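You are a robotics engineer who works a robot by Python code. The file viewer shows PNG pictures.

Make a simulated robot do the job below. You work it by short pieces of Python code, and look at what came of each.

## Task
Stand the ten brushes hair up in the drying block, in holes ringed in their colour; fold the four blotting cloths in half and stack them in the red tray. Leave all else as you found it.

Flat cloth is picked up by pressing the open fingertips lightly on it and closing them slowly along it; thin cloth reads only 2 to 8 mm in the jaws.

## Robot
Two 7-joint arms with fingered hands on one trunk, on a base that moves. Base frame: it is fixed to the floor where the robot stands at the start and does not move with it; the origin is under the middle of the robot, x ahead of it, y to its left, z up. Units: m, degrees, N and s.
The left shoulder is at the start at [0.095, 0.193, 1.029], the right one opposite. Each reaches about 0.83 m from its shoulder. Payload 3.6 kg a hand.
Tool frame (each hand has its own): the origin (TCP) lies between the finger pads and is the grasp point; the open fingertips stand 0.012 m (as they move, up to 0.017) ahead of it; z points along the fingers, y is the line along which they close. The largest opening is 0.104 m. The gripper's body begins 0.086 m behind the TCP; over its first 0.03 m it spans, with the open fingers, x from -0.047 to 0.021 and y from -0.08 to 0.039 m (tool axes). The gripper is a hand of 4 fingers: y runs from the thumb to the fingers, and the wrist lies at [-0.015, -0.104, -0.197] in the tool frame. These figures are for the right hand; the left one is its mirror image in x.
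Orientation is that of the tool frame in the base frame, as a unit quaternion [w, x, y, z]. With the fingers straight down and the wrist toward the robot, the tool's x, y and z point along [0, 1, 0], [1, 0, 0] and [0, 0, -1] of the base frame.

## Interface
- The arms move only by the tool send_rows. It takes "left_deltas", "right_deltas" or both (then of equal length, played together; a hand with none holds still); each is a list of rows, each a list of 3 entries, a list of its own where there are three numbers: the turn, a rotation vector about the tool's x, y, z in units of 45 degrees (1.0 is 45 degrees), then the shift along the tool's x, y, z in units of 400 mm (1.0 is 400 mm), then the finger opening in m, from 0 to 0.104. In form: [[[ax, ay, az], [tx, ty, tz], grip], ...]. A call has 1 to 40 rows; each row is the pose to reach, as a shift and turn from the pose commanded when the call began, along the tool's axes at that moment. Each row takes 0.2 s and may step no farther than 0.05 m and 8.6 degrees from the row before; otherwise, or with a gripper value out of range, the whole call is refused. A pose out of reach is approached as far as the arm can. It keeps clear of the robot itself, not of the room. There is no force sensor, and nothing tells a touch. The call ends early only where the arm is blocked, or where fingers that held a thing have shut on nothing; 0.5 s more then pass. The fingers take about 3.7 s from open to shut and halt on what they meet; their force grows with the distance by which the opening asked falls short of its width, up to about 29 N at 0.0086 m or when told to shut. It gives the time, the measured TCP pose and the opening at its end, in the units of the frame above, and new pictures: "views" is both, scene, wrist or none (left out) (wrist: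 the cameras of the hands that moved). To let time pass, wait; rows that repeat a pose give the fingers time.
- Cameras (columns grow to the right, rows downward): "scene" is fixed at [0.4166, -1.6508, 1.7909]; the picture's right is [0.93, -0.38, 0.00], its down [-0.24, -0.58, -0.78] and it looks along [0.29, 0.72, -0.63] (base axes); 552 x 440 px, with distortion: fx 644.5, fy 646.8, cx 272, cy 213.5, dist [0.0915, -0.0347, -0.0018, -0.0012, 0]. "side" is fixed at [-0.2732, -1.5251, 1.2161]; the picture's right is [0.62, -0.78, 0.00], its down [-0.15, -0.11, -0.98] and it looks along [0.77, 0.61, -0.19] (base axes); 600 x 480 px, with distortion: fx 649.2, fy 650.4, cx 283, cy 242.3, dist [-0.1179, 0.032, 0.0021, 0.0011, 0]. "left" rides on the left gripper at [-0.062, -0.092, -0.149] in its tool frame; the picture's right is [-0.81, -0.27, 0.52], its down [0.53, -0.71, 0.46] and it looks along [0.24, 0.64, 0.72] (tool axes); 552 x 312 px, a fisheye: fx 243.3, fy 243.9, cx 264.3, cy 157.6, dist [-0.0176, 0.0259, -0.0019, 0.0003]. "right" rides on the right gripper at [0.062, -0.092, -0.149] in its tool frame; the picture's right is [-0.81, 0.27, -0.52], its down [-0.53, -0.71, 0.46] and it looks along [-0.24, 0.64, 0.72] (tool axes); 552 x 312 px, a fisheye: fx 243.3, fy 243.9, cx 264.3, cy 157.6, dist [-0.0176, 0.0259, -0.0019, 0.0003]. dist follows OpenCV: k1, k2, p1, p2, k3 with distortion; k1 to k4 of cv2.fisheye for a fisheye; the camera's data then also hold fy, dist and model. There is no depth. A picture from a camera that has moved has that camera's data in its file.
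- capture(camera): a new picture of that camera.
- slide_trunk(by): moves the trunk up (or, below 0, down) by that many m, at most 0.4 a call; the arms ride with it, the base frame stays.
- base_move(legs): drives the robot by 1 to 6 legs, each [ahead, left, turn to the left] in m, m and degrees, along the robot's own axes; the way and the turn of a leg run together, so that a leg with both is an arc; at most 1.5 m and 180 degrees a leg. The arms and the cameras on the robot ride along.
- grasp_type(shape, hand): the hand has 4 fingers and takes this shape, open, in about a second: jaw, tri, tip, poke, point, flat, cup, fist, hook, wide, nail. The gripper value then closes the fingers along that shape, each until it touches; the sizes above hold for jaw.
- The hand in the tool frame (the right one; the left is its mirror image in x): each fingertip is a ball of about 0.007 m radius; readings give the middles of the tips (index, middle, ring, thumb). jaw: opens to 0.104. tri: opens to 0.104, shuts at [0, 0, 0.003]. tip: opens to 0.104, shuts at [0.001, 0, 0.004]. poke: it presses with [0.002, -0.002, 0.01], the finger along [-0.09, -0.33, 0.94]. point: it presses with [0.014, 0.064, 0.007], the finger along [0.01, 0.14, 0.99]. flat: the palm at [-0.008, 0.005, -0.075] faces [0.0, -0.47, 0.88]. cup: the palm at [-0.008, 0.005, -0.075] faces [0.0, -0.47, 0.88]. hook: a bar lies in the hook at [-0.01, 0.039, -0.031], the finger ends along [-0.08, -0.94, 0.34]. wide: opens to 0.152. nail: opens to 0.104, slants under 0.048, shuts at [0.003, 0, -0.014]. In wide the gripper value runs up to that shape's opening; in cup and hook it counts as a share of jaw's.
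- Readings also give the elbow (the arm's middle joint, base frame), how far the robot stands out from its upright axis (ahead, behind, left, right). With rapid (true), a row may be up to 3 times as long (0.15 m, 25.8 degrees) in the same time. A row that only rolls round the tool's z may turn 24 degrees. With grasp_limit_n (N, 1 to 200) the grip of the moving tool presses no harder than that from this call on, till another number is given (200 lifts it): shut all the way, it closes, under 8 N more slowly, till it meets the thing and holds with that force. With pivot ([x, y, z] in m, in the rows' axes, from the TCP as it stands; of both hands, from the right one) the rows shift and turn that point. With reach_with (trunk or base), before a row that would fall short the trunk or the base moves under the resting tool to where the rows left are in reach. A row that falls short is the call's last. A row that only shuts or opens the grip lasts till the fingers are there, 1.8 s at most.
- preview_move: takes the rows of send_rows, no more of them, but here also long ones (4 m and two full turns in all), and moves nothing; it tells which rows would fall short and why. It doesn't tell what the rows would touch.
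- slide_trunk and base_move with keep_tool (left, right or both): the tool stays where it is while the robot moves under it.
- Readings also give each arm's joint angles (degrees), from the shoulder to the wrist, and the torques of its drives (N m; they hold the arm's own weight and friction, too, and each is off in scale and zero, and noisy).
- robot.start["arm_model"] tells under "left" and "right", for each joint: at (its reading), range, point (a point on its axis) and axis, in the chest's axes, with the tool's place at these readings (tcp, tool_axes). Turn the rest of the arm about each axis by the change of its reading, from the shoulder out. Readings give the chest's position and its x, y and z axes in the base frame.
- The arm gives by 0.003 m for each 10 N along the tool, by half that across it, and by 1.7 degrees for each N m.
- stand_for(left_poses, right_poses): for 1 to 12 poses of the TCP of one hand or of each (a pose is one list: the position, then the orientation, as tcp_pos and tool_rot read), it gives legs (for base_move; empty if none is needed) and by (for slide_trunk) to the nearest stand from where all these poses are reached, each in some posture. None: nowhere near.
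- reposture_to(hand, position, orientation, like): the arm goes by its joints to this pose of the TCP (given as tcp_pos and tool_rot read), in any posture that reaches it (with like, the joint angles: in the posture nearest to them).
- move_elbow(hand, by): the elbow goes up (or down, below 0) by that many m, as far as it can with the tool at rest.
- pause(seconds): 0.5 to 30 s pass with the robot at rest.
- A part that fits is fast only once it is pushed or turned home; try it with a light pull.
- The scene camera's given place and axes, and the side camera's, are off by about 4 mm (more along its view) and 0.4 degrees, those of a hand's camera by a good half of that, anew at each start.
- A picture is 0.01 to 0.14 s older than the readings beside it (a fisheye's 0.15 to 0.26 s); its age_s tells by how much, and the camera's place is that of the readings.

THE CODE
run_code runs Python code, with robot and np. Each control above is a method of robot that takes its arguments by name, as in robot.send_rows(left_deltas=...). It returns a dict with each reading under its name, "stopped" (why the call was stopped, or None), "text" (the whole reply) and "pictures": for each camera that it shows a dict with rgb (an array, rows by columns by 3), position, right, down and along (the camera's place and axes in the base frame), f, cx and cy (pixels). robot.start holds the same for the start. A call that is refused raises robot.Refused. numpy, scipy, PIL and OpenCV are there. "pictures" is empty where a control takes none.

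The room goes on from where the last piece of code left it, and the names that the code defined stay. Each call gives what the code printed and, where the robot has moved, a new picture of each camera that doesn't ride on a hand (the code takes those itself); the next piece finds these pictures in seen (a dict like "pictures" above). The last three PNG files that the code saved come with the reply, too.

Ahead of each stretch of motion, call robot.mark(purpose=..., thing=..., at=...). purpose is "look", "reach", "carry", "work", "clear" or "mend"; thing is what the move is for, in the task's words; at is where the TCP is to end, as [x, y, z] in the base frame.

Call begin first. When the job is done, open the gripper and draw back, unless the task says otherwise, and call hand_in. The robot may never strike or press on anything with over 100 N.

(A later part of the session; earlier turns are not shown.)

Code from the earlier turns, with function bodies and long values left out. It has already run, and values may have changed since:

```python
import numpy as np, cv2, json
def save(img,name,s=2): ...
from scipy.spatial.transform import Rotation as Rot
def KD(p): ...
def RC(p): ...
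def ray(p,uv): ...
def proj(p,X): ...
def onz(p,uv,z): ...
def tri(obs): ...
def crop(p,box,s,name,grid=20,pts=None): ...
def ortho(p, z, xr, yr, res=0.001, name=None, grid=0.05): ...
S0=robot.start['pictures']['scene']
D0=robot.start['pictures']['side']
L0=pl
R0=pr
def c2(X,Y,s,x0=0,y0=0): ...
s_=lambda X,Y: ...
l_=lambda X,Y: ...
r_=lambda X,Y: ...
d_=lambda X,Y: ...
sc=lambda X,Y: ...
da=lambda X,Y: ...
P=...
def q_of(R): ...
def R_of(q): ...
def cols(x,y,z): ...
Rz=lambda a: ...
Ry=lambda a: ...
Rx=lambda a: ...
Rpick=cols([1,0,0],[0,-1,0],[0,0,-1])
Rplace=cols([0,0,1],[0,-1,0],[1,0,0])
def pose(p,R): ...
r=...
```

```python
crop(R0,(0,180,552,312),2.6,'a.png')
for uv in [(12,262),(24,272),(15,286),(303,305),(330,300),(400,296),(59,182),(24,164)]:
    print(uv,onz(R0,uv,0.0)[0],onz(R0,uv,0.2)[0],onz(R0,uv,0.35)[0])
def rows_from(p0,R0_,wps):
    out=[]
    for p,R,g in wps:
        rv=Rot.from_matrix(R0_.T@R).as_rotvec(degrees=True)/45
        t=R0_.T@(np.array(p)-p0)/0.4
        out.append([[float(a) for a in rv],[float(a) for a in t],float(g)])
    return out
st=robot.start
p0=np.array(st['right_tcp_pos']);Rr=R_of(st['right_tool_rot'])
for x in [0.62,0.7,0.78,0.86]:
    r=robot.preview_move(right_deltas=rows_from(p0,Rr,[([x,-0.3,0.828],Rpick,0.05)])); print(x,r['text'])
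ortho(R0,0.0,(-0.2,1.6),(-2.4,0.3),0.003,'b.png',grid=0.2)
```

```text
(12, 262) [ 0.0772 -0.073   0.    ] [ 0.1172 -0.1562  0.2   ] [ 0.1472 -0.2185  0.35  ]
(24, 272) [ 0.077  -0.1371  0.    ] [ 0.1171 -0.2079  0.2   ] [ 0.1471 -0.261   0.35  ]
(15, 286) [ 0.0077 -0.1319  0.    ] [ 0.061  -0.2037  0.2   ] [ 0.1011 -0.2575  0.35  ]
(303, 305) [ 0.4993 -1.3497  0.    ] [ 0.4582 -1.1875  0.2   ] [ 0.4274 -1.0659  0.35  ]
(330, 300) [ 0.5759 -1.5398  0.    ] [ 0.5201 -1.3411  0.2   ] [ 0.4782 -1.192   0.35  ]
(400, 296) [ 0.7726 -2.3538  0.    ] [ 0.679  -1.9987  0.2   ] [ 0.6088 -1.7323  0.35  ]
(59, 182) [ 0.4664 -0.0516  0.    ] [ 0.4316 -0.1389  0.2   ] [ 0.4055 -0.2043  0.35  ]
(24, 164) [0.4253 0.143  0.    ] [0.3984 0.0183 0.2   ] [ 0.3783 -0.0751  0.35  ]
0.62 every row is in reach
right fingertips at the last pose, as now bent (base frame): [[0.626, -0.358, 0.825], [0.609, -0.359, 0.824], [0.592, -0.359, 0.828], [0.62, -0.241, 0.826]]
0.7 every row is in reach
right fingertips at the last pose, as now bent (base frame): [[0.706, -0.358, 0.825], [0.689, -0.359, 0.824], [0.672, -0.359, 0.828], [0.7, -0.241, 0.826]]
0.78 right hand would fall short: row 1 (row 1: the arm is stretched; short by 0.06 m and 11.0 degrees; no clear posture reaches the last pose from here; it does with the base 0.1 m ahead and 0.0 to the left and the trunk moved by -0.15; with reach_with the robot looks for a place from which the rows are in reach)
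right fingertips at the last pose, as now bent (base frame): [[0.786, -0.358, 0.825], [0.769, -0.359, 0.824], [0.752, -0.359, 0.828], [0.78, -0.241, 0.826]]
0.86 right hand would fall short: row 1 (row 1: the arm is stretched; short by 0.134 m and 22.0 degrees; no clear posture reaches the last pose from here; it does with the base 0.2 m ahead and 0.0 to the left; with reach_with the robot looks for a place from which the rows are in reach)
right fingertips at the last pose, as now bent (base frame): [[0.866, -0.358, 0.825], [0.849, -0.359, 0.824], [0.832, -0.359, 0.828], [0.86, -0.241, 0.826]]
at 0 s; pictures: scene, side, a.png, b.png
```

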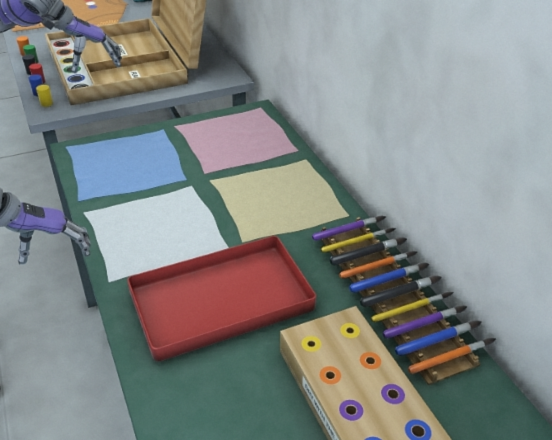

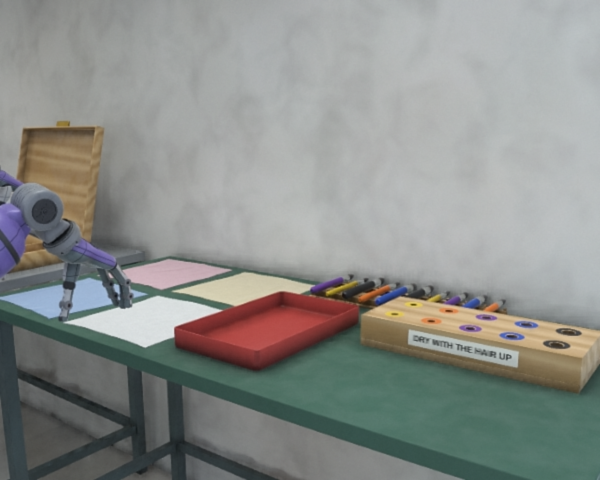

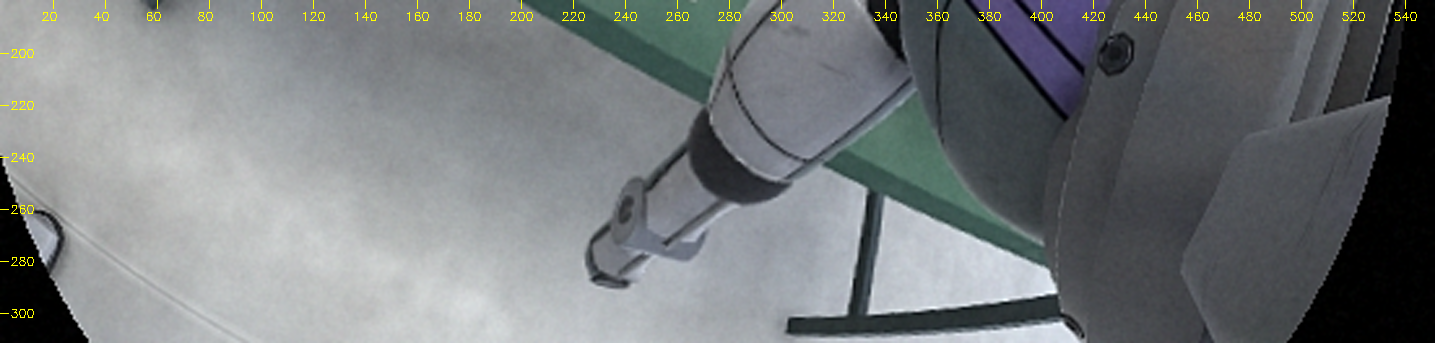

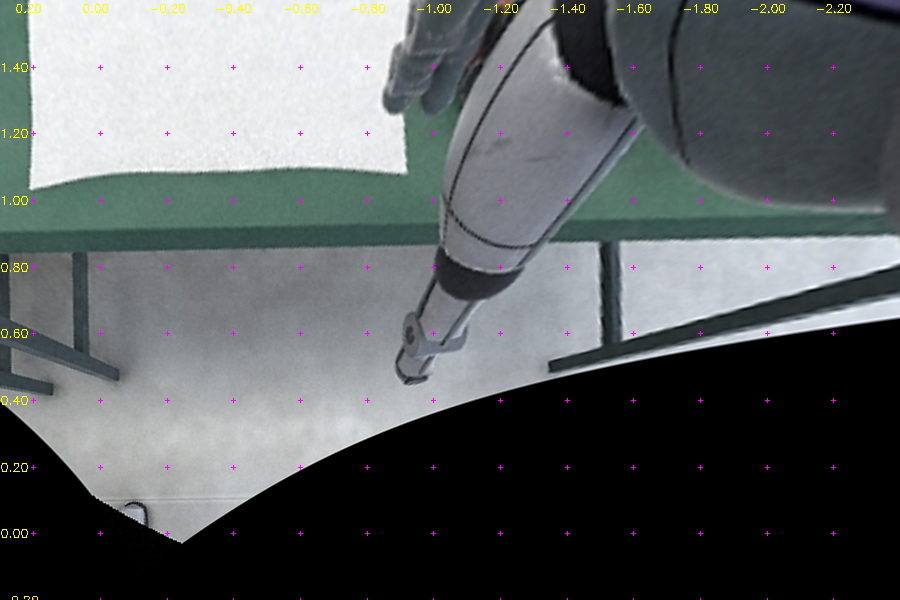

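```python
def show(r,keys=None):
    print(r['text'])
robot.mark(purpose="reach",thing="brushes",at=[0.377,-0.567,0.99])
st=robot.slide_trunk(by=0.1); show(st)
```

```text
clock: 1.7
left_tcp_pos: [0.5927, 0.078, 1.0673]
left_tool_rot: [0.0, 0.707, 0.707, -0.001]
left_opening: 0.1036
left_shape: jaw
left_fingertips: [[-0.0065, 0.0584, 0.0036], [0.0107, 0.0596, 0.0036], [0.0272, 0.0592, 0.0001], [-0.0004, -0.0585, 0.0014]]
left_joint angles: [108.0, 20.1, -43.5, 96.0, 42.6, -110.9, 46.7]
left_joint torques: [17.95, 0.05, 5.78, 0.31, -0.38, 0.39, 0.26]
left_elbow: [0.375, 0.281, 1.076]
right_tcp_pos: [0.3764, -0.5668, 0.991]
right_tool_rot: [0.001, 0.707, 0.707, 0.002]
right_opening: 0.1036
right_shape: jaw
right_fingertips: [[0.0062, 0.0577, 0.0027], [-0.0111, 0.0585, 0.0035], [-0.0287, 0.0591, 0.0001], [-0.0007, -0.0589, 0.0024]]
right_joint angles: [14.9, 64.7, 58.3, 97.6, 75.7, -93.9, -13.8]
right_joint torques: [3.8, 15.42, 7.08, 2.94, 0.4, 0.59, -0.06]
right_elbow: [0.062, -0.485, 1.013]
trunk travel left (down, up): [-0.357, 0.179]
robot x, y, heading: [-0.0015, -0.001, 0.2]
stands out: [0.67, 0.27, 0.36, 0.63]
chest position: [0.061, -0.0001, 1.1344]
chest axes: [[0.8551, 0.0, -0.5184], [0.0, 1.0, 0.0], [0.5184, 0.0, 0.8551]]
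at 2 s; pictures: scene, side
```

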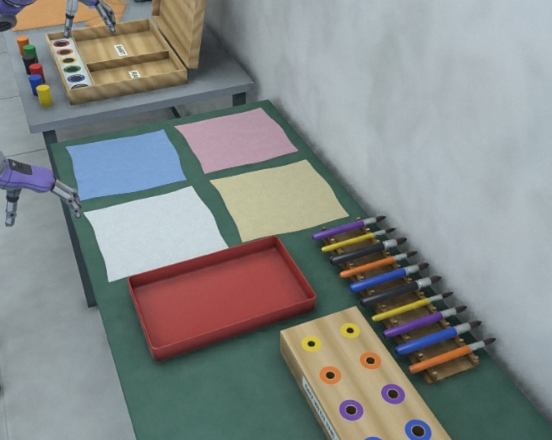

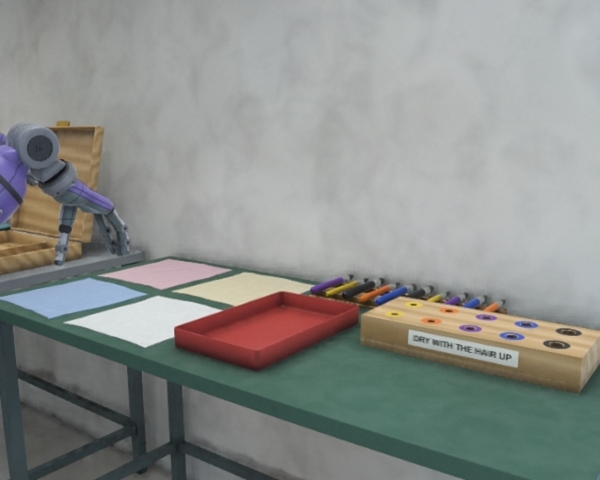

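```python
from scipy.optimize import least_squares
AM=robot.start['arm_model']
def rotax(a,t):
    a=np.array(a)/np.linalg.norm(a);K=np.array([[0,-a[2],a[1]],[a[2],0,-a[0]],[-a[1],a[0],0]])
    return np.eye(3)+np.sin(t)*K+(1-np.cos(t))*K@K
def fk(hand,q,ch):
    m=AM[hand]; R=ch[1].copy(); t=ch[0].copy(); pts=[];ax=[]
    for i in range(7):
        p=np.array(m['point'][i]); pts.append(R@p+t); ax.append(R@np.array(m['axis'][i]))
        Ri=rotax(m['axis'][i],np.radians(q[i]-m['at'][i]))
        t=t+R@(p-Ri@p); R=R@Ri
    return R@np.array(m['tcp'])+t, R@np.array(m['tool_axes']).T, np.array(pts), np.array(ax)
def chest(st): return np.array(st['chest position']),np.array(st['chest axes']).T
def chest_at(x,y,h,by=0.1):
    f=by/0.1; p=np.array([0.0785,0,1.0412])*(1-f)+f*np.array([0.061,0,1.1344]); pit=36.4*(1-f)+31.2*f
    return Rz(h)@p+np.array([x,y,0]), Rz(h)@Ry(pit)
for h in ['left','right']:
    o=fk(h,st[h+'_joint angles'],chest(st)); print(o[0],st[h+'_tcp_pos'],o[2][3],st[h+'_elbow'],o[2][1], 'wrist in tool',o[1].T@(o[2][5]-o[0]),o[1].T@(o[2][6]-o[0]))
def ik(hand,p,R,ch,q0,w=0.02,it=60):
    rg=np.array(AM[hand]['range']); q=np.array(q0,float); mid=rg.mean(1); half=(rg[:,1]-rg[:,0])/2
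    for k in range(it):
        P,Rr,pts,ax=fk(hand,q,ch)
        e=np.r_[p-P,0.3*Rot.from_matrix(R@Rr.T).as_rotvec()]
        J=np.r_[np.cross(ax,P-pts).T,0.3*ax.T]
        Jp=J.T@np.linalg.inv(J@J.T+1e-4*np.eye(6))
        u=(q-mid)/half; g=-w*(u**5)*10
        dq=Jp@e+(np.eye(7)-Jp@J)@g
        dq=np.degrees(dq); n=np.abs(dq).max()
        if n>15: dq*=15/n
        q=np.clip(q+dq,rg[:,0]+1,rg[:,1]-1)
    P,Rr,pts,ax=fk(hand,q,ch)
    e=np.r_[p-P,0.3*Rot.from_matrix(R@Rr.T).as_rotvec()]
    return q,np.linalg.norm(e),pts
for b in [(0.375,-0.675,30),(0.33,-0.72,30),(0.30,-0.8,45),(0.33,-0.8,40),(0.38,-0.7,15)]:
    ch=chest_at(*b); print(b)
    q=[60,40,30,60,70,-60,0]
    for nm,p,R in [('b9',[1.02,-1.055,0.828],Rpick),('b5',[1.02,-0.875,0.828],Rpick),('b0',[1.02,-0.66,0.828],Rpick),('b0up',[1.0,-0.66,0.92],Rpick),('fy',[0.858,-0.96,0.93],Rplace),('fk',[0.858,-1.26,0.93],Rplace),('ny',[0.778,-0.96,0.93],Rplace),('nk',[0.778,-1.26,0.93],Rplace)]:
        q,e,pts=ik('right',np.array(p),R,ch,q); print('  ',nm,np.round(q),round(e,4),'elb',np.round(pts[3],2))
```

```text
[0.5928 0.0783 1.0677] [0.5927, 0.078, 1.0673] [0.3748 0.2809 1.076 ] [0.375, 0.281, 1.076] [0.0781 0.1925 1.124 ] wrist in tool [ 0.015  -0.1044 -0.1972] [ 0.015  -0.0713 -0.1533]
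[ 0.3764 -0.567   0.9911] [0.3764, -0.5668, 0.991] [ 0.0616 -0.4854  1.0133] [0.062, -0.485, 1.013] [ 0.0781 -0.1927  1.124 ] wrist in tool [-0.0149 -0.1044 -0.1972] [-0.0149 -0.0713 -0.1533]
(0.375, -0.675, 30)
   b9 [  61.   29.   39.   79.  -36. -104.   59.] 0.0001 elb [ 0.75 -0.87  0.91]
   b5 [ 85.  -9.  57.  86. -81. -88.  55.] 0.0 elb [ 0.75 -0.65  0.95]
   b0 [  87.  -19.   40.   65.  -82. -104.   85.] 0.0001 elb [ 0.72 -0.6   0.97]
   b0up [  93.  -22.   38.   76.  -91. -111.   73.] 0.0122 elb [ 0.72 -0.58  1.  ]
   fy [  0. -17.  39. 143. -51. -33. 145.] 0.0001 elb [ 0.38 -0.81  0.85]
   fk [ -5.  13.  78. 101.  33. -11.  96.] 0.0 elb [ 0.44 -0.97  0.88]
   ny [ -2. -22.  52. 143. -28. -10. 122.] 0.1036 elb [ 0.36 -0.79  0.86]
   nk [-19.   4.  77. 105.  43.  -2.  96.] 0.0 elb [ 0.36 -0.97  0.92]
(0.33, -0.72, 30)
   b9 [ 75.  22.  42.  68. -51. -97.  60.] 0.0001 elb [ 0.75 -0.86  0.94]
   b5 [ 91.  -7.  57.  70. -86. -89.  67.] 0.0 elb [ 0.73 -0.7   0.98]
   b0 [ 104.  -10.   55.   27.  -90. -100.  105.] 0.0 elb [ 0.74 -0.67  1.05]
   b0up [ 107.  -20.   55.   48.  -98. -106.   90.] 0.0001 elb [ 0.71 -0.63  1.07]
   fy [  6.  -8.  27. 139. -62. -46. 148.] 0.0001 elb [ 0.38 -0.87  0.83]
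   fk [  7.  12.  76. 106.  21. -19.  97.] 0.0 elb [ 0.44 -0.98  0.85]
   ny [-13. -14.  20. 143. -74. -45. 164.] 0.0424 elb [ 0.29 -0.89  0.89]
   nk [ -6.   3.  78. 113.  29. -13.  99.] 0.0 elb [ 0.36 -0.98  0.87]
(0.3, -0.8, 45)
   b9 [ 72.  28.  53.  69. -55. -97.  61.] 0.0001 elb [ 0.74 -0.87  0.94]
   b5 [ 97.   3.  71.  66. -94. -85.  72.] 0.0 elb [ 0.72 -0.71  1.  ]
   b0 [ 111.   11.   62.    4.  -91. -100.  120.] 0.0126 elb [ 0.76 -0.73  1.08]
   b0up [ 137.   72.  -59.   18. -161. -111.  168.] 1.0427 elb [ 0.77 -1.01  1.17]
   fy [ -0.   7.  21. 138. -67. -74. 160.] 0.0001 elb [ 0.43 -1.01  0.85]
   fk [  8.   2.  88. 112.  14. -21. 100.] 0.0 elb [ 0.43 -0.99  0.84]
   ny [ 34. -22.  67. 143. -41.  -8. 107.] 0.2122 elb [ 0.45 -0.8   0.83]
   nk [ -0. -10.  90. 119.  27. -16.  96.] 0.0 elb [ 0.36 -0.98  0.86]
(0.33, -0.8, 40)
   b9 [ 81.  14.  62.  78. -71. -89.  53.] 0.0 elb [ 0.76 -0.82  0.94]
   b5 [ 94.  -7.  66.  73. -93. -87.  70.] 0.0 elb [ 0.72 -0.71  0.99]
   b0 [ 107.   -2.   59.   17.  -90. -102.  115.] 0.0039 elb [ 0.76 -0.71  1.06]
   b0up [ 113.  -14.   68.   41. -106. -105.   99.] 0.0001 elb [ 0.72 -0.66  1.09]
   fy [  2.  -4.  17. 140. -74. -64. 156.] 0.0001 elb [ 0.41 -0.97  0.84]
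   fk [  7.  -1.  83. 117.  14. -21. 101.] 0.0 elb [ 0.43 -0.99  0.84]
   ny [ 30. -22.  60. 143. -18.   2.  79.] 0.2711 elb [ 0.46 -0.82  0.83]
   nk [ -1. -12.  87. 123.  31. -16.  92.] 0.0 elb [ 0.36 -0.97  0.86]
(0.38, -0.7, 15)
   b9 [ 80.   3.  40.  73. -62. -93.  55.] 0.0 elb [ 0.75 -0.83  0.94]
   b5 [  81.  -15.   30.   73.  -71. -101.   70.] 0.0 elb [ 0.73 -0.74  0.94]
   b0 [  98.  -21.   15.   28.  -57. -109.  109.] 0.0001 elb [ 0.75 -0.69  1.03]
   b0up [  97.  -22.   20.   50.  -73. -114.   91.] 0.0771 elb [ 0.75 -0.69  1.03]
   fy [  3.  -5.  10. 140. -67. -46. 149.] 0.0001 elb [ 0.38 -0.88  0.84]
   fk [ 10.  14.  62. 111.  20. -20.  97.] 0.0 elb [ 0.44 -0.99  0.84]
   ny [ -4. -22.  27. 143. -35.  -4. 110.] 0.1223 elb [ 0.33 -0.8   0.87]
   nk [ -5.   8.  66. 117.  31. -14.  95.] 0.0 elb [ 0.36 -0.97  0.87]
at 2 s; pictures: none, as the robot has not moved
```

```python
def arm_geo(hand):
    m=AM[hand]; ch=(np.zeros(3),np.eye(3)); P,R,pts,ax=fk(hand,m['at'],ch)
    return pts,ax,P,R
print([np.round(np.linalg.norm(arm_geo('right')[0][i]-arm_geo('right')[0][j]),3) for i,j in [(1,3),(3,5)]])
def ik_elb(hand,p,R,ch,q0,zel=0.9,avoid=[]):
    rg=np.array(AM[hand]['range']); mid=rg.mean(1); half=(rg[:,1]-rg[:,0])/2
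    def f(q):
        P,Rr,pts,ax=fk(hand,q,ch)
        marg=np.minimum(q-rg[:,0],rg[:,1]-q)
        return np.r_[(p-P)*300,100*Rot.from_matrix(R@Rr.T).as_rotvec(),np.maximum(0,30-marg)/30, max(0,zel-pts[3][2])*20,(q-mid)/half*0.1]
    s=least_squares(f,np.clip(q0,rg[:,0]+1,rg[:,1]-1),bounds=(rg[:,0],rg[:,1]),max_nfev=40)
    P,Rr,pts,ax=fk(hand,s.x,ch)
    return s.x,np.linalg.norm(p-P)+0.3*np.linalg.norm(Rot.from_matrix(R@Rr.T).as_rotvec()),pts,np.minimum(s.x-rg[:,0],rg[:,1]-s.x).min()
import time
t=time.time()
for b in [(0.33,-0.62,30,0.1),(0.35,-0.62,30,0.2),(0.33,-0.66,45,0.2),(0.38,-0.58,15,0.2),(0.32,-0.7,55,0.15)]:
    ch=chest_at(*b); print(b,'sh',np.round(fk('right',np.zeros(7),ch)[2][1],2))
    for nm,p,R in [('b9',[1.02,-1.055,0.828],Rpick),('b9up',[1.0,-1.055,0.92],Rpick),('b0',[1.02,-0.66,0.828],Rpick),('b0up',[1.0,-0.66,0.90],Rpick)]+[(n+str(a),p,Rz(a)@Rplace) for n,p in [('fy',[0.858,-0.96,0.93]),('ny',[0.778,-0.96,0.93]),('fk',[0.858,-1.26,0.93]),('nk',[0.778,-1.26,0.93])] for a in (-10,-35)]:
        q,e,pts,mg=ik_elb('right',np.array(p),R,ch,[70,20,50,70,-60,-80,70]); print('  ',nm,np.round(q),round(e,4),'elb',np.round(pts[3],2),round(mg))
print(time.time()-t)
```

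```text
[np.float64(0.313), np.float64(0.289)]
(0.33, -0.62, 30, 0.1) sh [ 0.49 -0.75  1.12]
   b9 [ 80.  32.  52.  55. -54. -85.  54.] 0.0 elb [ 0.76 -0.81  0.97] 30
   b9up [ 95.  26.  61.  68. -73. -85.  38.] 0.0 elb [ 0.79 -0.76  1.02] 30
   b0 [ 94. -12.  51.  57. -86. -96.  83.] 0.0001 elb [ 0.72 -0.57  1.  ] 11
   b0up [ 99. -18.  52.  69. -95. -99.  73.] 0.0001 elb [ 0.71 -0.54  1.02] 5
   fy-10 [ 34. -23.  63. 134. -30. -24. 106.] 0.0001 elb [ 0.47 -0.65  0.83] 0
   fy-35 [ 44. -23.  54. 124. -92. -43. 149.] 0.0002 elb [ 0.52 -0.62  0.84] 0
   ny-10 [-15.  -3.  33. 143. -61. -56. 167.] 0.0001 elb [ 0.32 -0.85  0.89] 1
   ny-35 [  -1.   19.   15.  136.  -69. -105.  164.] 0.0001 elb [ 0.43 -0.91  0.86] 8
   fk-10 [ -1.  24.  73.  89. -18. -17. 145.] 0.0001 elb [ 0.45 -0.95  0.89] 27
   fk-35 [ 70.  20. 104.  92.  18. -15.  29.] 0.0 elb [ 0.71 -0.78  0.9 ] 43
   nk-10 [-10.  15.  78.  97. -10. -13. 143.] 0.0 elb [ 0.38 -0.93  0.9 ] 29
   nk-35 [ 72.  20. 115. 103.  33. -30.  14.] 0.0 elb [ 0.71 -0.77  0.9 ] 32
(0.35, -0.62, 30, 0.2) sh [ 0.5  -0.76  1.22]
   b9 [ 65.  32.  48.  46. -45. -78.  67.] 0.0 elb [ 0.74 -0.83  1.03] 37
   b9up [ 73.  25.  59.  67. -58. -85.  47.] 0.0 elb [ 0.76 -0.79  1.04] 30
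   b0 [ 80.  -6.  39.  45. -70. -95.  97.] 0.0001 elb [ 0.72 -0.61  1.05] 17
   b0up [  81.  -14.   43.   64.  -80. -100.   83.] 0.0001 elb [ 0.7  -0.58  1.06] 9
   fy-10 [  6. -12.  42. 118. -79. -35. 172.] 0.0004 elb [ 0.4  -0.76  0.92] 0
   fy-35 [ 97. -19. 134. 109. -65.  38. 102.] 0.0001 elb [ 0.7  -0.55  1.1 ] 4
   ny-10 [ -4. -23.  44. 128. -76. -29. 172.] 0.0231 elb [ 0.34 -0.73  0.95] 0
   ny-35 [ 96. -22. 142. 120. -72.  40. 121.] 0.0001 elb [ 0.68 -0.53  1.09] 1
   fk-10 [ 8. 19. 77. 76. 53.  0. 58.] 0.0 elb [ 0.49 -0.91  0.94] 42
   fk-35 [ 52.  15. 103.  79. -53.   2. 114.] 0.0 elb [ 0.66 -0.79  0.95] 38
   nk-10 [-5. 11. 76. 83. 53.  4. 70.] 0.0 elb [ 0.41 -0.91  0.96] 34
   nk-35 [ 35.   7.  99.  90. -30.  -6. 109.] 0.0 elb [ 0.57 -0.79  0.92] 30
(0.33, -0.66, 45, 0.2) sh [ 0.51 -0.75  1.22]
   b9 [ 51.  40.  63.  51. -40. -80.  66.] 0.0 elb [ 0.74 -0.83  1.02] 35
   b9up [ 66.  34.  73.  70. -58. -85.  45.] 0.0 elb [ 0.76 -0.78  1.04] 30
   b0 [ 83.   0.  64.  51. -86. -88.  93.] 0.0 elb [ 0.72 -0.58  1.06] 23
   b0up [ 87.  -8.  65.  69. -93. -91.  80.] 0.0 elb [ 0.7  -0.54  1.08] 15
   fy-10 [ 11. -20.  59. 119. -80. -31. 172.] 0.0004 elb [ 0.4  -0.74  0.92] 0
   fy-35 [ 18. -10.  47. 110. -88. -69. 172.] 0.0015 elb [ 0.47 -0.75  0.91] 0
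   ny-10 [ -8. -23.  49. 130. -71. -42. 172.] 0.0409 elb [ 0.33 -0.79  0.96] 0
   ny-35 [ 10. -23.  48. 123. -88. -65. 172.] 0.0177 elb [ 0.39 -0.73  0.93] 0
   fk-10 [ 2. 13. 91. 76. 53.  1. 60.] 0.0 elb [ 0.49 -0.91  0.95] 36
   fk-35 [ 44.  20. 116.  80. -29.   1.  94.] 0.0001 elb [ 0.66 -0.79  0.94] 31
   nk-10 [-22.   5.  73.  83.  89.  19.  51.] 0.0001 elb [ 0.39 -0.95  1.01] 28
   nk-35 [ 31.   8. 114.  91. -32.  -6. 113.] 0.0 elb [ 0.57 -0.79  0.91] 31
(0.38, -0.58, 15, 0.2) sh [ 0.49 -0.75  1.22]
   b9 [ 71.  30.  18.  38. -29. -79.  74.] 0.0 elb [ 0.73 -0.85  1.05] 36
   b9up [ 77.  17.  46.  62. -56. -85.  50.] 0.0 elb [ 0.75 -0.79  1.05] 30
   b0 [  78.   -4.   -5.   40.  -34. -104.  106.] 0.0001 elb [ 0.74 -0.66  1.05] 11
   b0up [  75.  -16.   17.   61.  -63. -108.   87.] 0.0001 elb [ 0.71 -0.61  1.04] 7
   fy-10 [  5.  -6.  29. 116. -78. -34. 170.] 0.0003 elb [ 0.4  -0.75  0.92] 2
   fy-35 [ 16.  -1.  15. 107. -86. -72. 172.] 0.0005 elb [ 0.47 -0.76  0.91] 0
   ny-10 [ -0. -23.  40. 126. -81. -17. 172.] 0.0096 elb [ 0.36 -0.68  0.94] 0
   ny-35 [  5. -13.  21. 120. -90. -63. 172.] 0.0116 elb [ 0.39 -0.72  0.92] 0
   fk-10 [15. 25. 60. 73. 53.  1. 59.] 0.0 elb [ 0.49 -0.91  0.95] 48
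   fk-35 [ 60.  10.  94.  75. -70.   7. 125.] 0.0 elb [ 0.67 -0.79  0.97] 33
   nk-10 [-1. 21. 61. 81. 57.  4. 67.] 0.0 elb [ 0.41 -0.91  0.96] 44
   nk-35 [ 40.   6.  86.  88. -12.  -4.  88.] 0.0001 elb [ 0.58 -0.79  0.92] 29
(0.32, -0.7, 55, 0.15) sh [ 0.52 -0.75  1.17]
   b9 [ 52.  42.  79.  61. -47. -85.  56.] 0.0 elb [ 0.76 -0.81  0.98] 30
   b9up [ 72.  41.  83.  76. -67. -85.  37.] 0.0 elb [ 0.79 -0.76  1.02] 30
   b0 [ 92.   3.  76.  61. -97. -86.  85.] 0.0 elb [ 0.72 -0.55  1.04] 26
   b0up [ 100.   -3.   76.   75. -104.  -87.   76.] 0.0 elb [ 0.7  -0.52  1.08] 20
   fy-10 [ 82.  -9. 133. 129.  66. -37. -10.] 0.0001 elb [ 0.63 -0.54  0.97] 14
   fy-35 [ 46. -21.  81. 120. -99. -43. 163.] 0.0002 elb [ 0.5  -0.63  0.89] 2
   ny-10 [-14. -23.  48. 139. -67. -55. 172.] 0.0298 elb [ 0.33 -0.85  0.94] 0
   ny-35 [ -4. -10.  38. 131. -78. -92. 171.] 0.0002 elb [ 0.4  -0.85  0.9 ] 1
   fk-10 [  2.   7. 104.  86.  17.  -8.  97.] 0.0 elb [ 0.49 -0.91  0.9 ] 30
   fk-35 [ 36.  18. 118.  90. -43. -13. 117.] 0.0001 elb [ 0.63 -0.8   0.88] 29
   nk-10 [  2.  -3. 111.  92.  64. -12.  52.] 0.0 elb [ 0.44 -0.88  0.9 ] 20
   nk-35 [ 13.   0. 106. 100. -46. -28. 148.] 0.0001 elb [ 0.49 -0.84  0.87] 23
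2.710392951965332
at 2 s; pictures: none, as the robot has not moved
```

```python
for b in [(0.36,-0.60,30,0.17),(0.35,-0.63,38,0.17)]:
    ch=chest_at(*b); print(b,'sh',np.round(fk('right',np.zeros(7),ch)[2][1],2))
    for nm,p,R in [('b9',[1.02,-1.055,0.828],Rpick),('b9up',[1.0,-1.055,0.92],Rpick),('b0',[1.02,-0.66,0.828],Rpick),('b0up',[1.0,-0.66,0.90],Rpick)]:
        q,e,pts,mg=ik_elb('right',np.array(p),R,ch,[70,20,50,70,110,80,-110]); print('  ',nm,np.round(q),round(e,4),'elb',np.round(pts[3],2),round(mg))
    for n,p,yaws in [('fy',[0.858,-0.96,0.93],(-35,-50,-65)),('ny',[0.778,-0.96,0.93],(-35,-50,-65)),('no',[0.778,-1.035,0.93],(-35,-50)),('np',[0.778,-1.11,0.93],(-20,-35,-50)),('fk',[0.858,-1.26,0.93],(-20,-35)),('nk',[0.778,-1.26,0.93],(-20,-35))]:
        for a in yaws:
            q,e,pts,mg=ik_elb('right',np.array(p),Rz(a)@Rplace,ch,[40,10,60,100,100,50,-10]); print('  ',n,a,np.round(q),round(e,4),'elb',np.round(pts[3],2),'wr',np.round(pts[5],2),round(mg))
crop(seen['side'],(0,100,200,280),5,'a.png')
```

```text
(0.36, -0.6, 30, 0.17) sh [ 0.51 -0.73  1.19]
   b9 [  74.   28.   66.   54.  118.   73. -126.] 0.0 elb [ 0.77 -0.78  1.02] 42
   b9up [  81.   25.   65.   70.  115.   82. -141.] 0.0 elb [ 0.79 -0.76  1.04] 31
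   b0 [ 78.  -9.  41.  60. 107.  97. -94.] 0.0001 elb [ 0.72 -0.58  1.01] 14
   b0up [  81.  -16.   43.   75.   98.  101. -106.] 0.0001 elb [ 0.7  -0.55  1.03] 7
   fy -35 [  7.  10.  21. 116. 107.  88. -10.] 0.0 elb [ 0.48 -0.83  0.89] wr [ 0.76 -0.76  0.92] 27
   fy -50 [ 22.   3.  27. 107.  95.  92. -13.] 0.0 elb [ 0.52 -0.76  0.88] wr [ 0.81 -0.74  0.92] 23
   fy -65 [ 40.  -5.  41.  95.  78.  90. -11.] 0.0 elb [ 0.59 -0.68  0.89] wr [ 0.87 -0.74  0.92] 18
   ny -35 [ -7.   4.  20. 127. 104.  88.  -5.] 0.0001 elb [ 0.4  -0.83  0.92] wr [ 0.68 -0.76  0.92] 17
   ny -50 [  8.  -1.  24. 120.  96.  95. -11.] 0.0 elb [ 0.45 -0.78  0.89] wr [ 0.73 -0.74  0.92] 20
   ny -65 [ 25.  -9.  36. 111.  83.  94. -13.] 0.0 elb [ 0.5  -0.7   0.88] wr [ 0.79 -0.74  0.92] 14
   no -35 [-11.   7.  32. 124. 114.  80.  -1.] 0.0 elb [ 0.39 -0.87  0.94] wr [ 0.68 -0.84  0.92] 20
   no -50 [  4.   4.  34. 118. 107.  89.  -9.] 0.0 elb [ 0.44 -0.82  0.9 ] wr [ 0.73 -0.82  0.92] 26
   np -20 [-23.   7.  46. 117. 121.  51.  10.] 0.0 elb [ 0.35 -0.9   0.98] wr [ 0.63 -0.94  0.92] 27
   np -35 [-11.   7.  45. 117. 121.  67.  -1.] 0.0 elb [ 0.39 -0.87  0.94] wr [ 0.68 -0.91  0.92] 27
   np -50 [  3.   7.  46. 112. 114.  79.  -8.] 0.0 elb [ 0.45 -0.84  0.9 ] wr [ 0.73 -0.89  0.92] 30
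   fk -20 [  5.  20.  72.  81. 127.  18. -10.] 0.0 elb [ 0.49 -0.9   0.93] wr [ 0.71 -1.09  0.92] 37
   fk -35 [ 23.  18.  77.  82. 115.  27. -18.] 0.0 elb [ 0.56 -0.85  0.9 ] wr [ 0.76 -1.06  0.92] 41
   nk -20 [ -7.  12.  74.  89. 126.  17.  -0.] 0.0 elb [ 0.42 -0.89  0.94] wr [ 0.63 -1.09  0.92] 35
   nk -35 [  7.  11.  77.  92. 125.  30. -15.] 0.0 elb [ 0.47 -0.86  0.91] wr [ 0.68 -1.06  0.92] 34
(0.35, -0.63, 38, 0.17) sh [ 0.52 -0.74  1.19]
   b9 [  66.   32.   69.   58.  124.   77. -126.] 0.0 elb [ 0.77 -0.79  1.  ] 38
   b9up [  77.   29.   71.   74.  115.   83. -142.] 0.0 elb [ 0.79 -0.76  1.03] 30
   b0 [ 81.  -8.  53.  62.  99.  93. -95.] 0.0 elb [ 0.72 -0.57  1.02] 15
   b0up [  86.  -14.   55.   76.   91.   96. -106.] 0.0001 elb [ 0.7  -0.53  1.04] 9
   fy -35 [  5.   6.  28. 117. 106.  88. -10.] 0.0 elb [ 0.48 -0.83  0.89] wr [ 0.76 -0.76  0.92] 27
   fy -50 [ 21.   1.  34. 108.  94.  93. -13.] 0.0 elb [ 0.53 -0.77  0.88] wr [ 0.81 -0.74  0.92] 22
   fy -65 [ 41.  -6.  50.  96.  76.  89. -11.] 0.0 elb [ 0.59 -0.68  0.89] wr [ 0.87 -0.74  0.92] 17
   ny -35 [ -8.  -0.  24. 128. 104.  91.  -4.] 0.0001 elb [ 0.4  -0.85  0.92] wr [ 0.68 -0.76  0.92] 16
   ny -50 [  7.  -5.  30. 121.  95.  96. -11.] 0.0001 elb [ 0.45 -0.79  0.89] wr [ 0.73 -0.74  0.92] 18
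   ny -65 [ 26. -12.  44. 112.  82.  93. -13.] 0.0 elb [ 0.5  -0.7   0.88] wr [ 0.79 -0.74  0.92] 11
   no -35 [-16.   5.  34. 125. 116.  86.   2.] 0.0 elb [ 0.4  -0.9   0.95] wr [ 0.68 -0.84  0.92] 19
   no -50 [  2.   0.  40. 119. 106.  90.  -9.] 0.0 elb [ 0.44 -0.83  0.9 ] wr [ 0.73 -0.82  0.92] 23
   np -20 [-32.   7.  43. 118. 123.  62.  18.] 0.0 elb [ 0.36 -0.94  1.02] wr [ 0.63 -0.94  0.92] 26
   np -35 [-19.   7.  44. 118. 124.  76.   5.] 0.0 elb [ 0.39 -0.92  0.96] wr [ 0.68 -0.91  0.92] 26
   np -50 [ -4.   6.  48. 114. 117.  86.  -5.] 0.0 elb [ 0.44 -0.87  0.92] wr [ 0.73 -0.89  0.92] 29
   fk -20 [  1.  15.  79.  84. 128.  19. -10.] 0.0 elb [ 0.49 -0.9   0.92] wr [ 0.71 -1.09  0.92] 36
   fk -35 [ 19.  15.  84.  84. 117.  28. -19.] 0.0 elb [ 0.56 -0.85  0.9 ] wr [ 0.76 -1.06  0.92] 38
   nk -20 [-14.   7.  75.  91. 122.  22.  11.] 0.0 elb [ 0.41 -0.92  0.96] wr [ 0.63 -1.09  0.92] 30
   nk -35 [ -1.   7.  78.  95. 125.  36.  -8.] 0.0 elb [ 0.45 -0.88  0.92] wr [ 0.68 -1.06  0.92] 30
at 2 s; pictures: a.png
```

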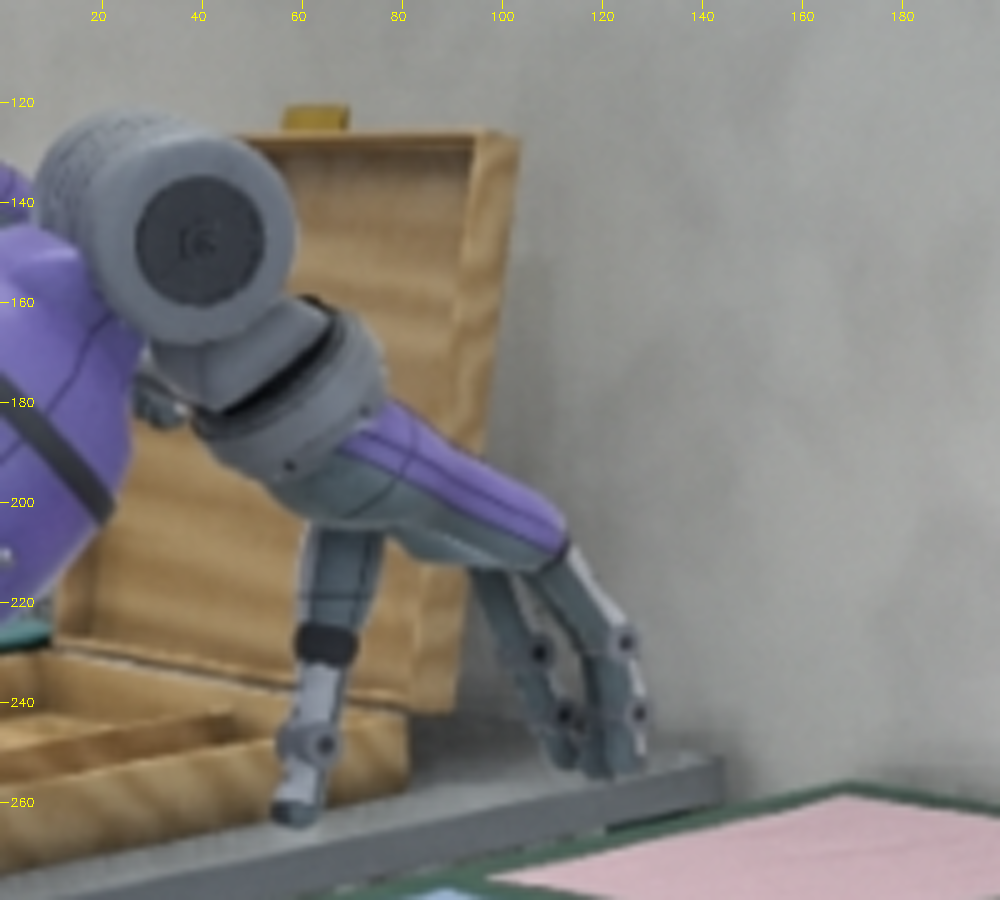

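```python
def brief(r):
    print({k:r[k] for k in ['stopped','clock','robot x, y, heading','chest position','stands out']})
    for h in ['left','right']:
        print(h,r[h+'_tcp_pos'],r[h+'_tool_rot'],r[h+'_opening'],r[h+'_joint angles'],'elb',r[h+'_elbow'])
def leg_to(st,x,y,h):
    x0,y0,h0=st['robot x, y, heading']; d=Rz(-h0)[:2,:2]@np.array([x-x0,y-y0]); th=np.radians(h-h0)
    if abs(th)>1e-3:
        V=np.array([[np.sin(th),-(1-np.cos(th))],[1-np.cos(th),np.sin(th)]])/th; d=np.linalg.solve(V,d)
    return [float(d[0]),float(d[1]),float(h-h0)]
robot.mark(purpose="reach",thing="brushes",at=[0.82,-0.91,1.11])
st=robot.slide_trunk(by=0.12); brief(st); print(st['chest axes'])
lg=leg_to(st,0.22,-0.60,30); print(lg)
st=robot.base_move(legs=[lg]); brief(st)
R1=robot.capture(camera='right')['pictures']['right']; L1=robot.capture(camera='left')['pictures']['left']
save(R1['rgb'],'r.png'); save(L1['rgb'],'l.png')
```

```text
{'stopped': None, 'clock': 3.8, 'robot x, y, heading': [-0.0015, -0.001, 0.2], 'chest position': [0.0274, -0.0002, 1.2577], 'stands out': [0.67, 0.26, 0.31, 0.63]}
left [0.5932, 0.0777, 1.1858] [0.0, 0.707, 0.707, -0.002] 0.1036 [91.2, 11.5, -33.2, 87.8, 29.0, -111.0, 34.6] elb [0.347, 0.239, 1.178]
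right [0.3764, -0.5669, 1.1095] [-0.001, 0.707, 0.707, 0.001] 0.1036 [19.0, 63.5, 45.0, 93.5, 69.6, -95.4, -15.0] elb [0.066, -0.481, 1.13]
[[0.943, 0.0001, -0.3327], [0.0, 1.0, 0.0001], [0.3327, -0.0001, 0.943]]
[0.058466761768482804, -0.643245625989262, 29.8]
{'stopped': None, 'clock': 9.9, 'robot x, y, heading': [0.2201, -0.605, 29.4], 'chest position': [0.2422, -0.5871, 1.2578], 'stands out': [0.67, 0.26, 0.31, 0.63]}
left [0.6953, -0.2394, 1.1885] [0.002, 0.502, 0.865, -0.001] 0.1036 [91.5, 11.5, -33.2, 87.8, 29.0, -111.1, 34.6] elb [0.403, -0.221, 1.179]
right [0.8267, -0.9065, 1.1118] [-0.001, 0.502, 0.865, 0.002] 0.1036 [19.2, 63.7, 45.0, 93.5, 69.8, -95.4, -14.9] elb [0.515, -0.986, 1.131]
at 10 s; pictures: scene, side, r.png, l.png
```

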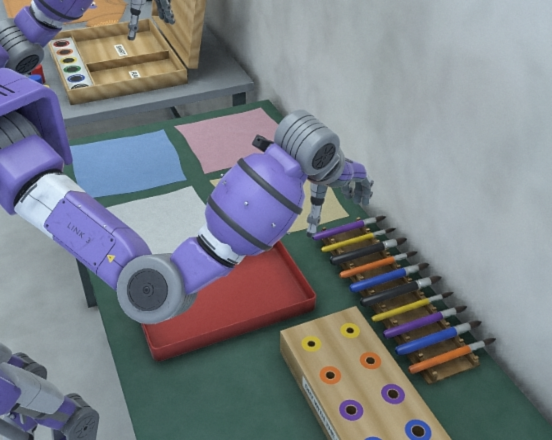

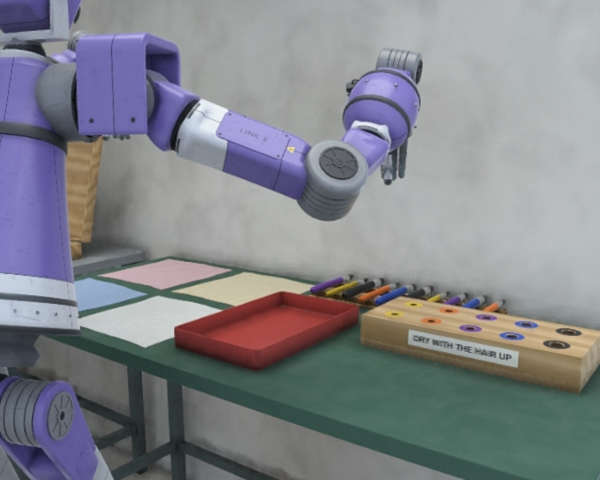

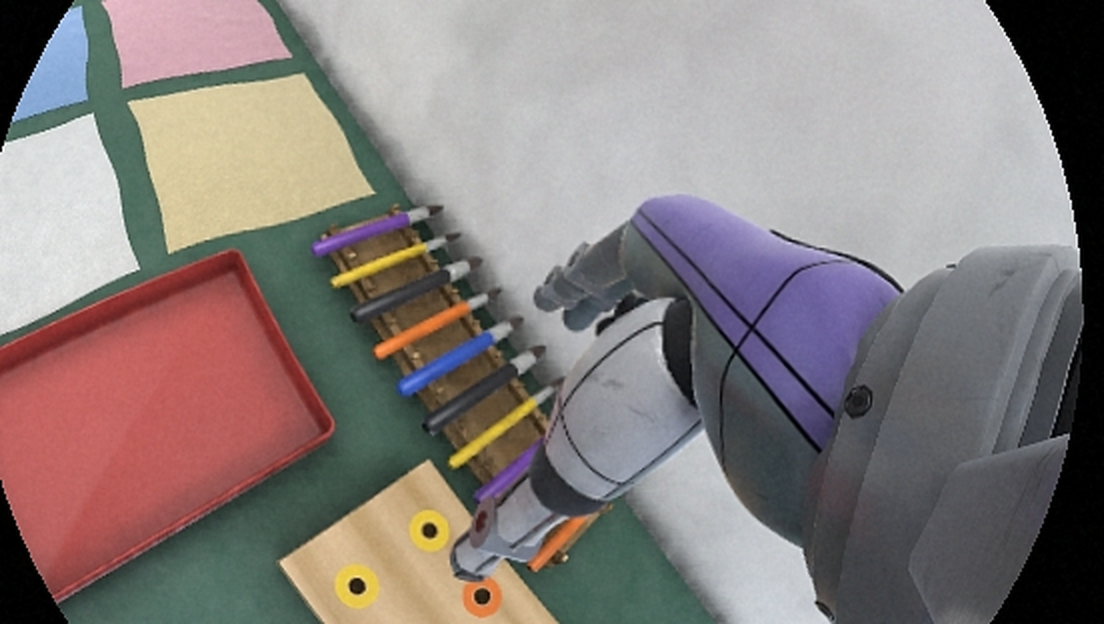

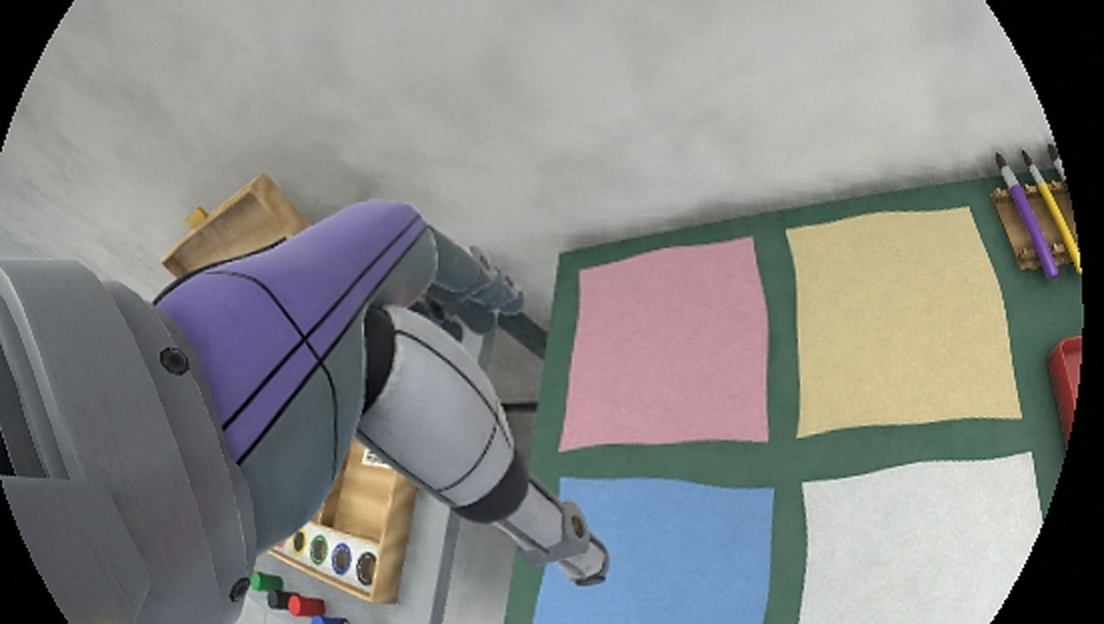

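```python
D1=seen['side'];S1=seen['scene']
def ony(p,uv,y):
    d=ray(p,uv); t=(y-p['position'][1])/d[:,1]; return p['position']+d*t[:,None]
for uv in [(79,333),(72,270),(40,340),(72,387),(85,420),(97,447),(112,478),(60,412)]:
    print(uv,ony(D1,uv,-0.58)[0],ony(D1,uv,-0.66)[0],ony(D1,uv,-0.72)[0])
print('knee/hip',tri([(D1,(61,413)),(S1,(82,424))]))
crop(D1,(0,250,200,480),4,'a.png'); crop(S1,(0,300,200,440),5,'b.png')
pts=[[0.8572,-0.9591,0.86],[0.7763,-0.9609,0.86],[0.8581,-1.0343,0.86],[0.7349,-0.913,0.86],[0.8973,-0.9078,0.86],[0.9208,-0.6621,0.828],[1.1115,-0.658,0.827],[0.9252,-0.8356,0.828],[0.7807,-0.3293,0.80],[1.0488,-0.5929,0.80],[0.7759,-0.5863,0.80]]
crop(R1,(40,30,320,312),4,'c.png',pts=proj(R1,pts))
```

```text
(79, 333) [ 0.3471 -0.58    0.8528] [ 0.2946 -0.66    0.8836] [ 0.2552 -0.72    0.9066]
(72, 270) [ 0.3414 -0.58    0.9669] [ 0.2894 -0.66    0.988 ] [ 0.2503 -0.72    1.0038]
(40, 340) [ 0.2704 -0.58    0.8603] [ 0.2244 -0.66    0.8904] [ 0.1898 -0.72    0.913 ]
(72, 387) [ 0.3247 -0.58    0.7591] [ 0.2741 -0.66    0.7978] [ 0.2362 -0.72    0.8268]
(85, 420) [ 0.3461 -0.58    0.6882] [ 0.2936 -0.66    0.7329] [ 0.2543 -0.72    0.7664]
(97, 447) [ 0.3672 -0.58    0.626 ] [ 0.313  -0.66    0.6759] [ 0.2723 -0.72    0.7134]
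(112, 478) [ 0.3953 -0.58    0.5491] [ 0.3387 -0.66    0.6055] [ 0.2963 -0.72    0.6479]
(60, 412) [ 0.2967 -0.58    0.7215] [ 0.2484 -0.66    0.7634] [ 0.2123 -0.72    0.7948]
knee/hip (array([ 0.2885, -0.7674,  0.7309]), [array([62.3, 29.5]), array([-44.3, -32.2])])
at 10 s; pictures: a.png, b.png, c.png
```

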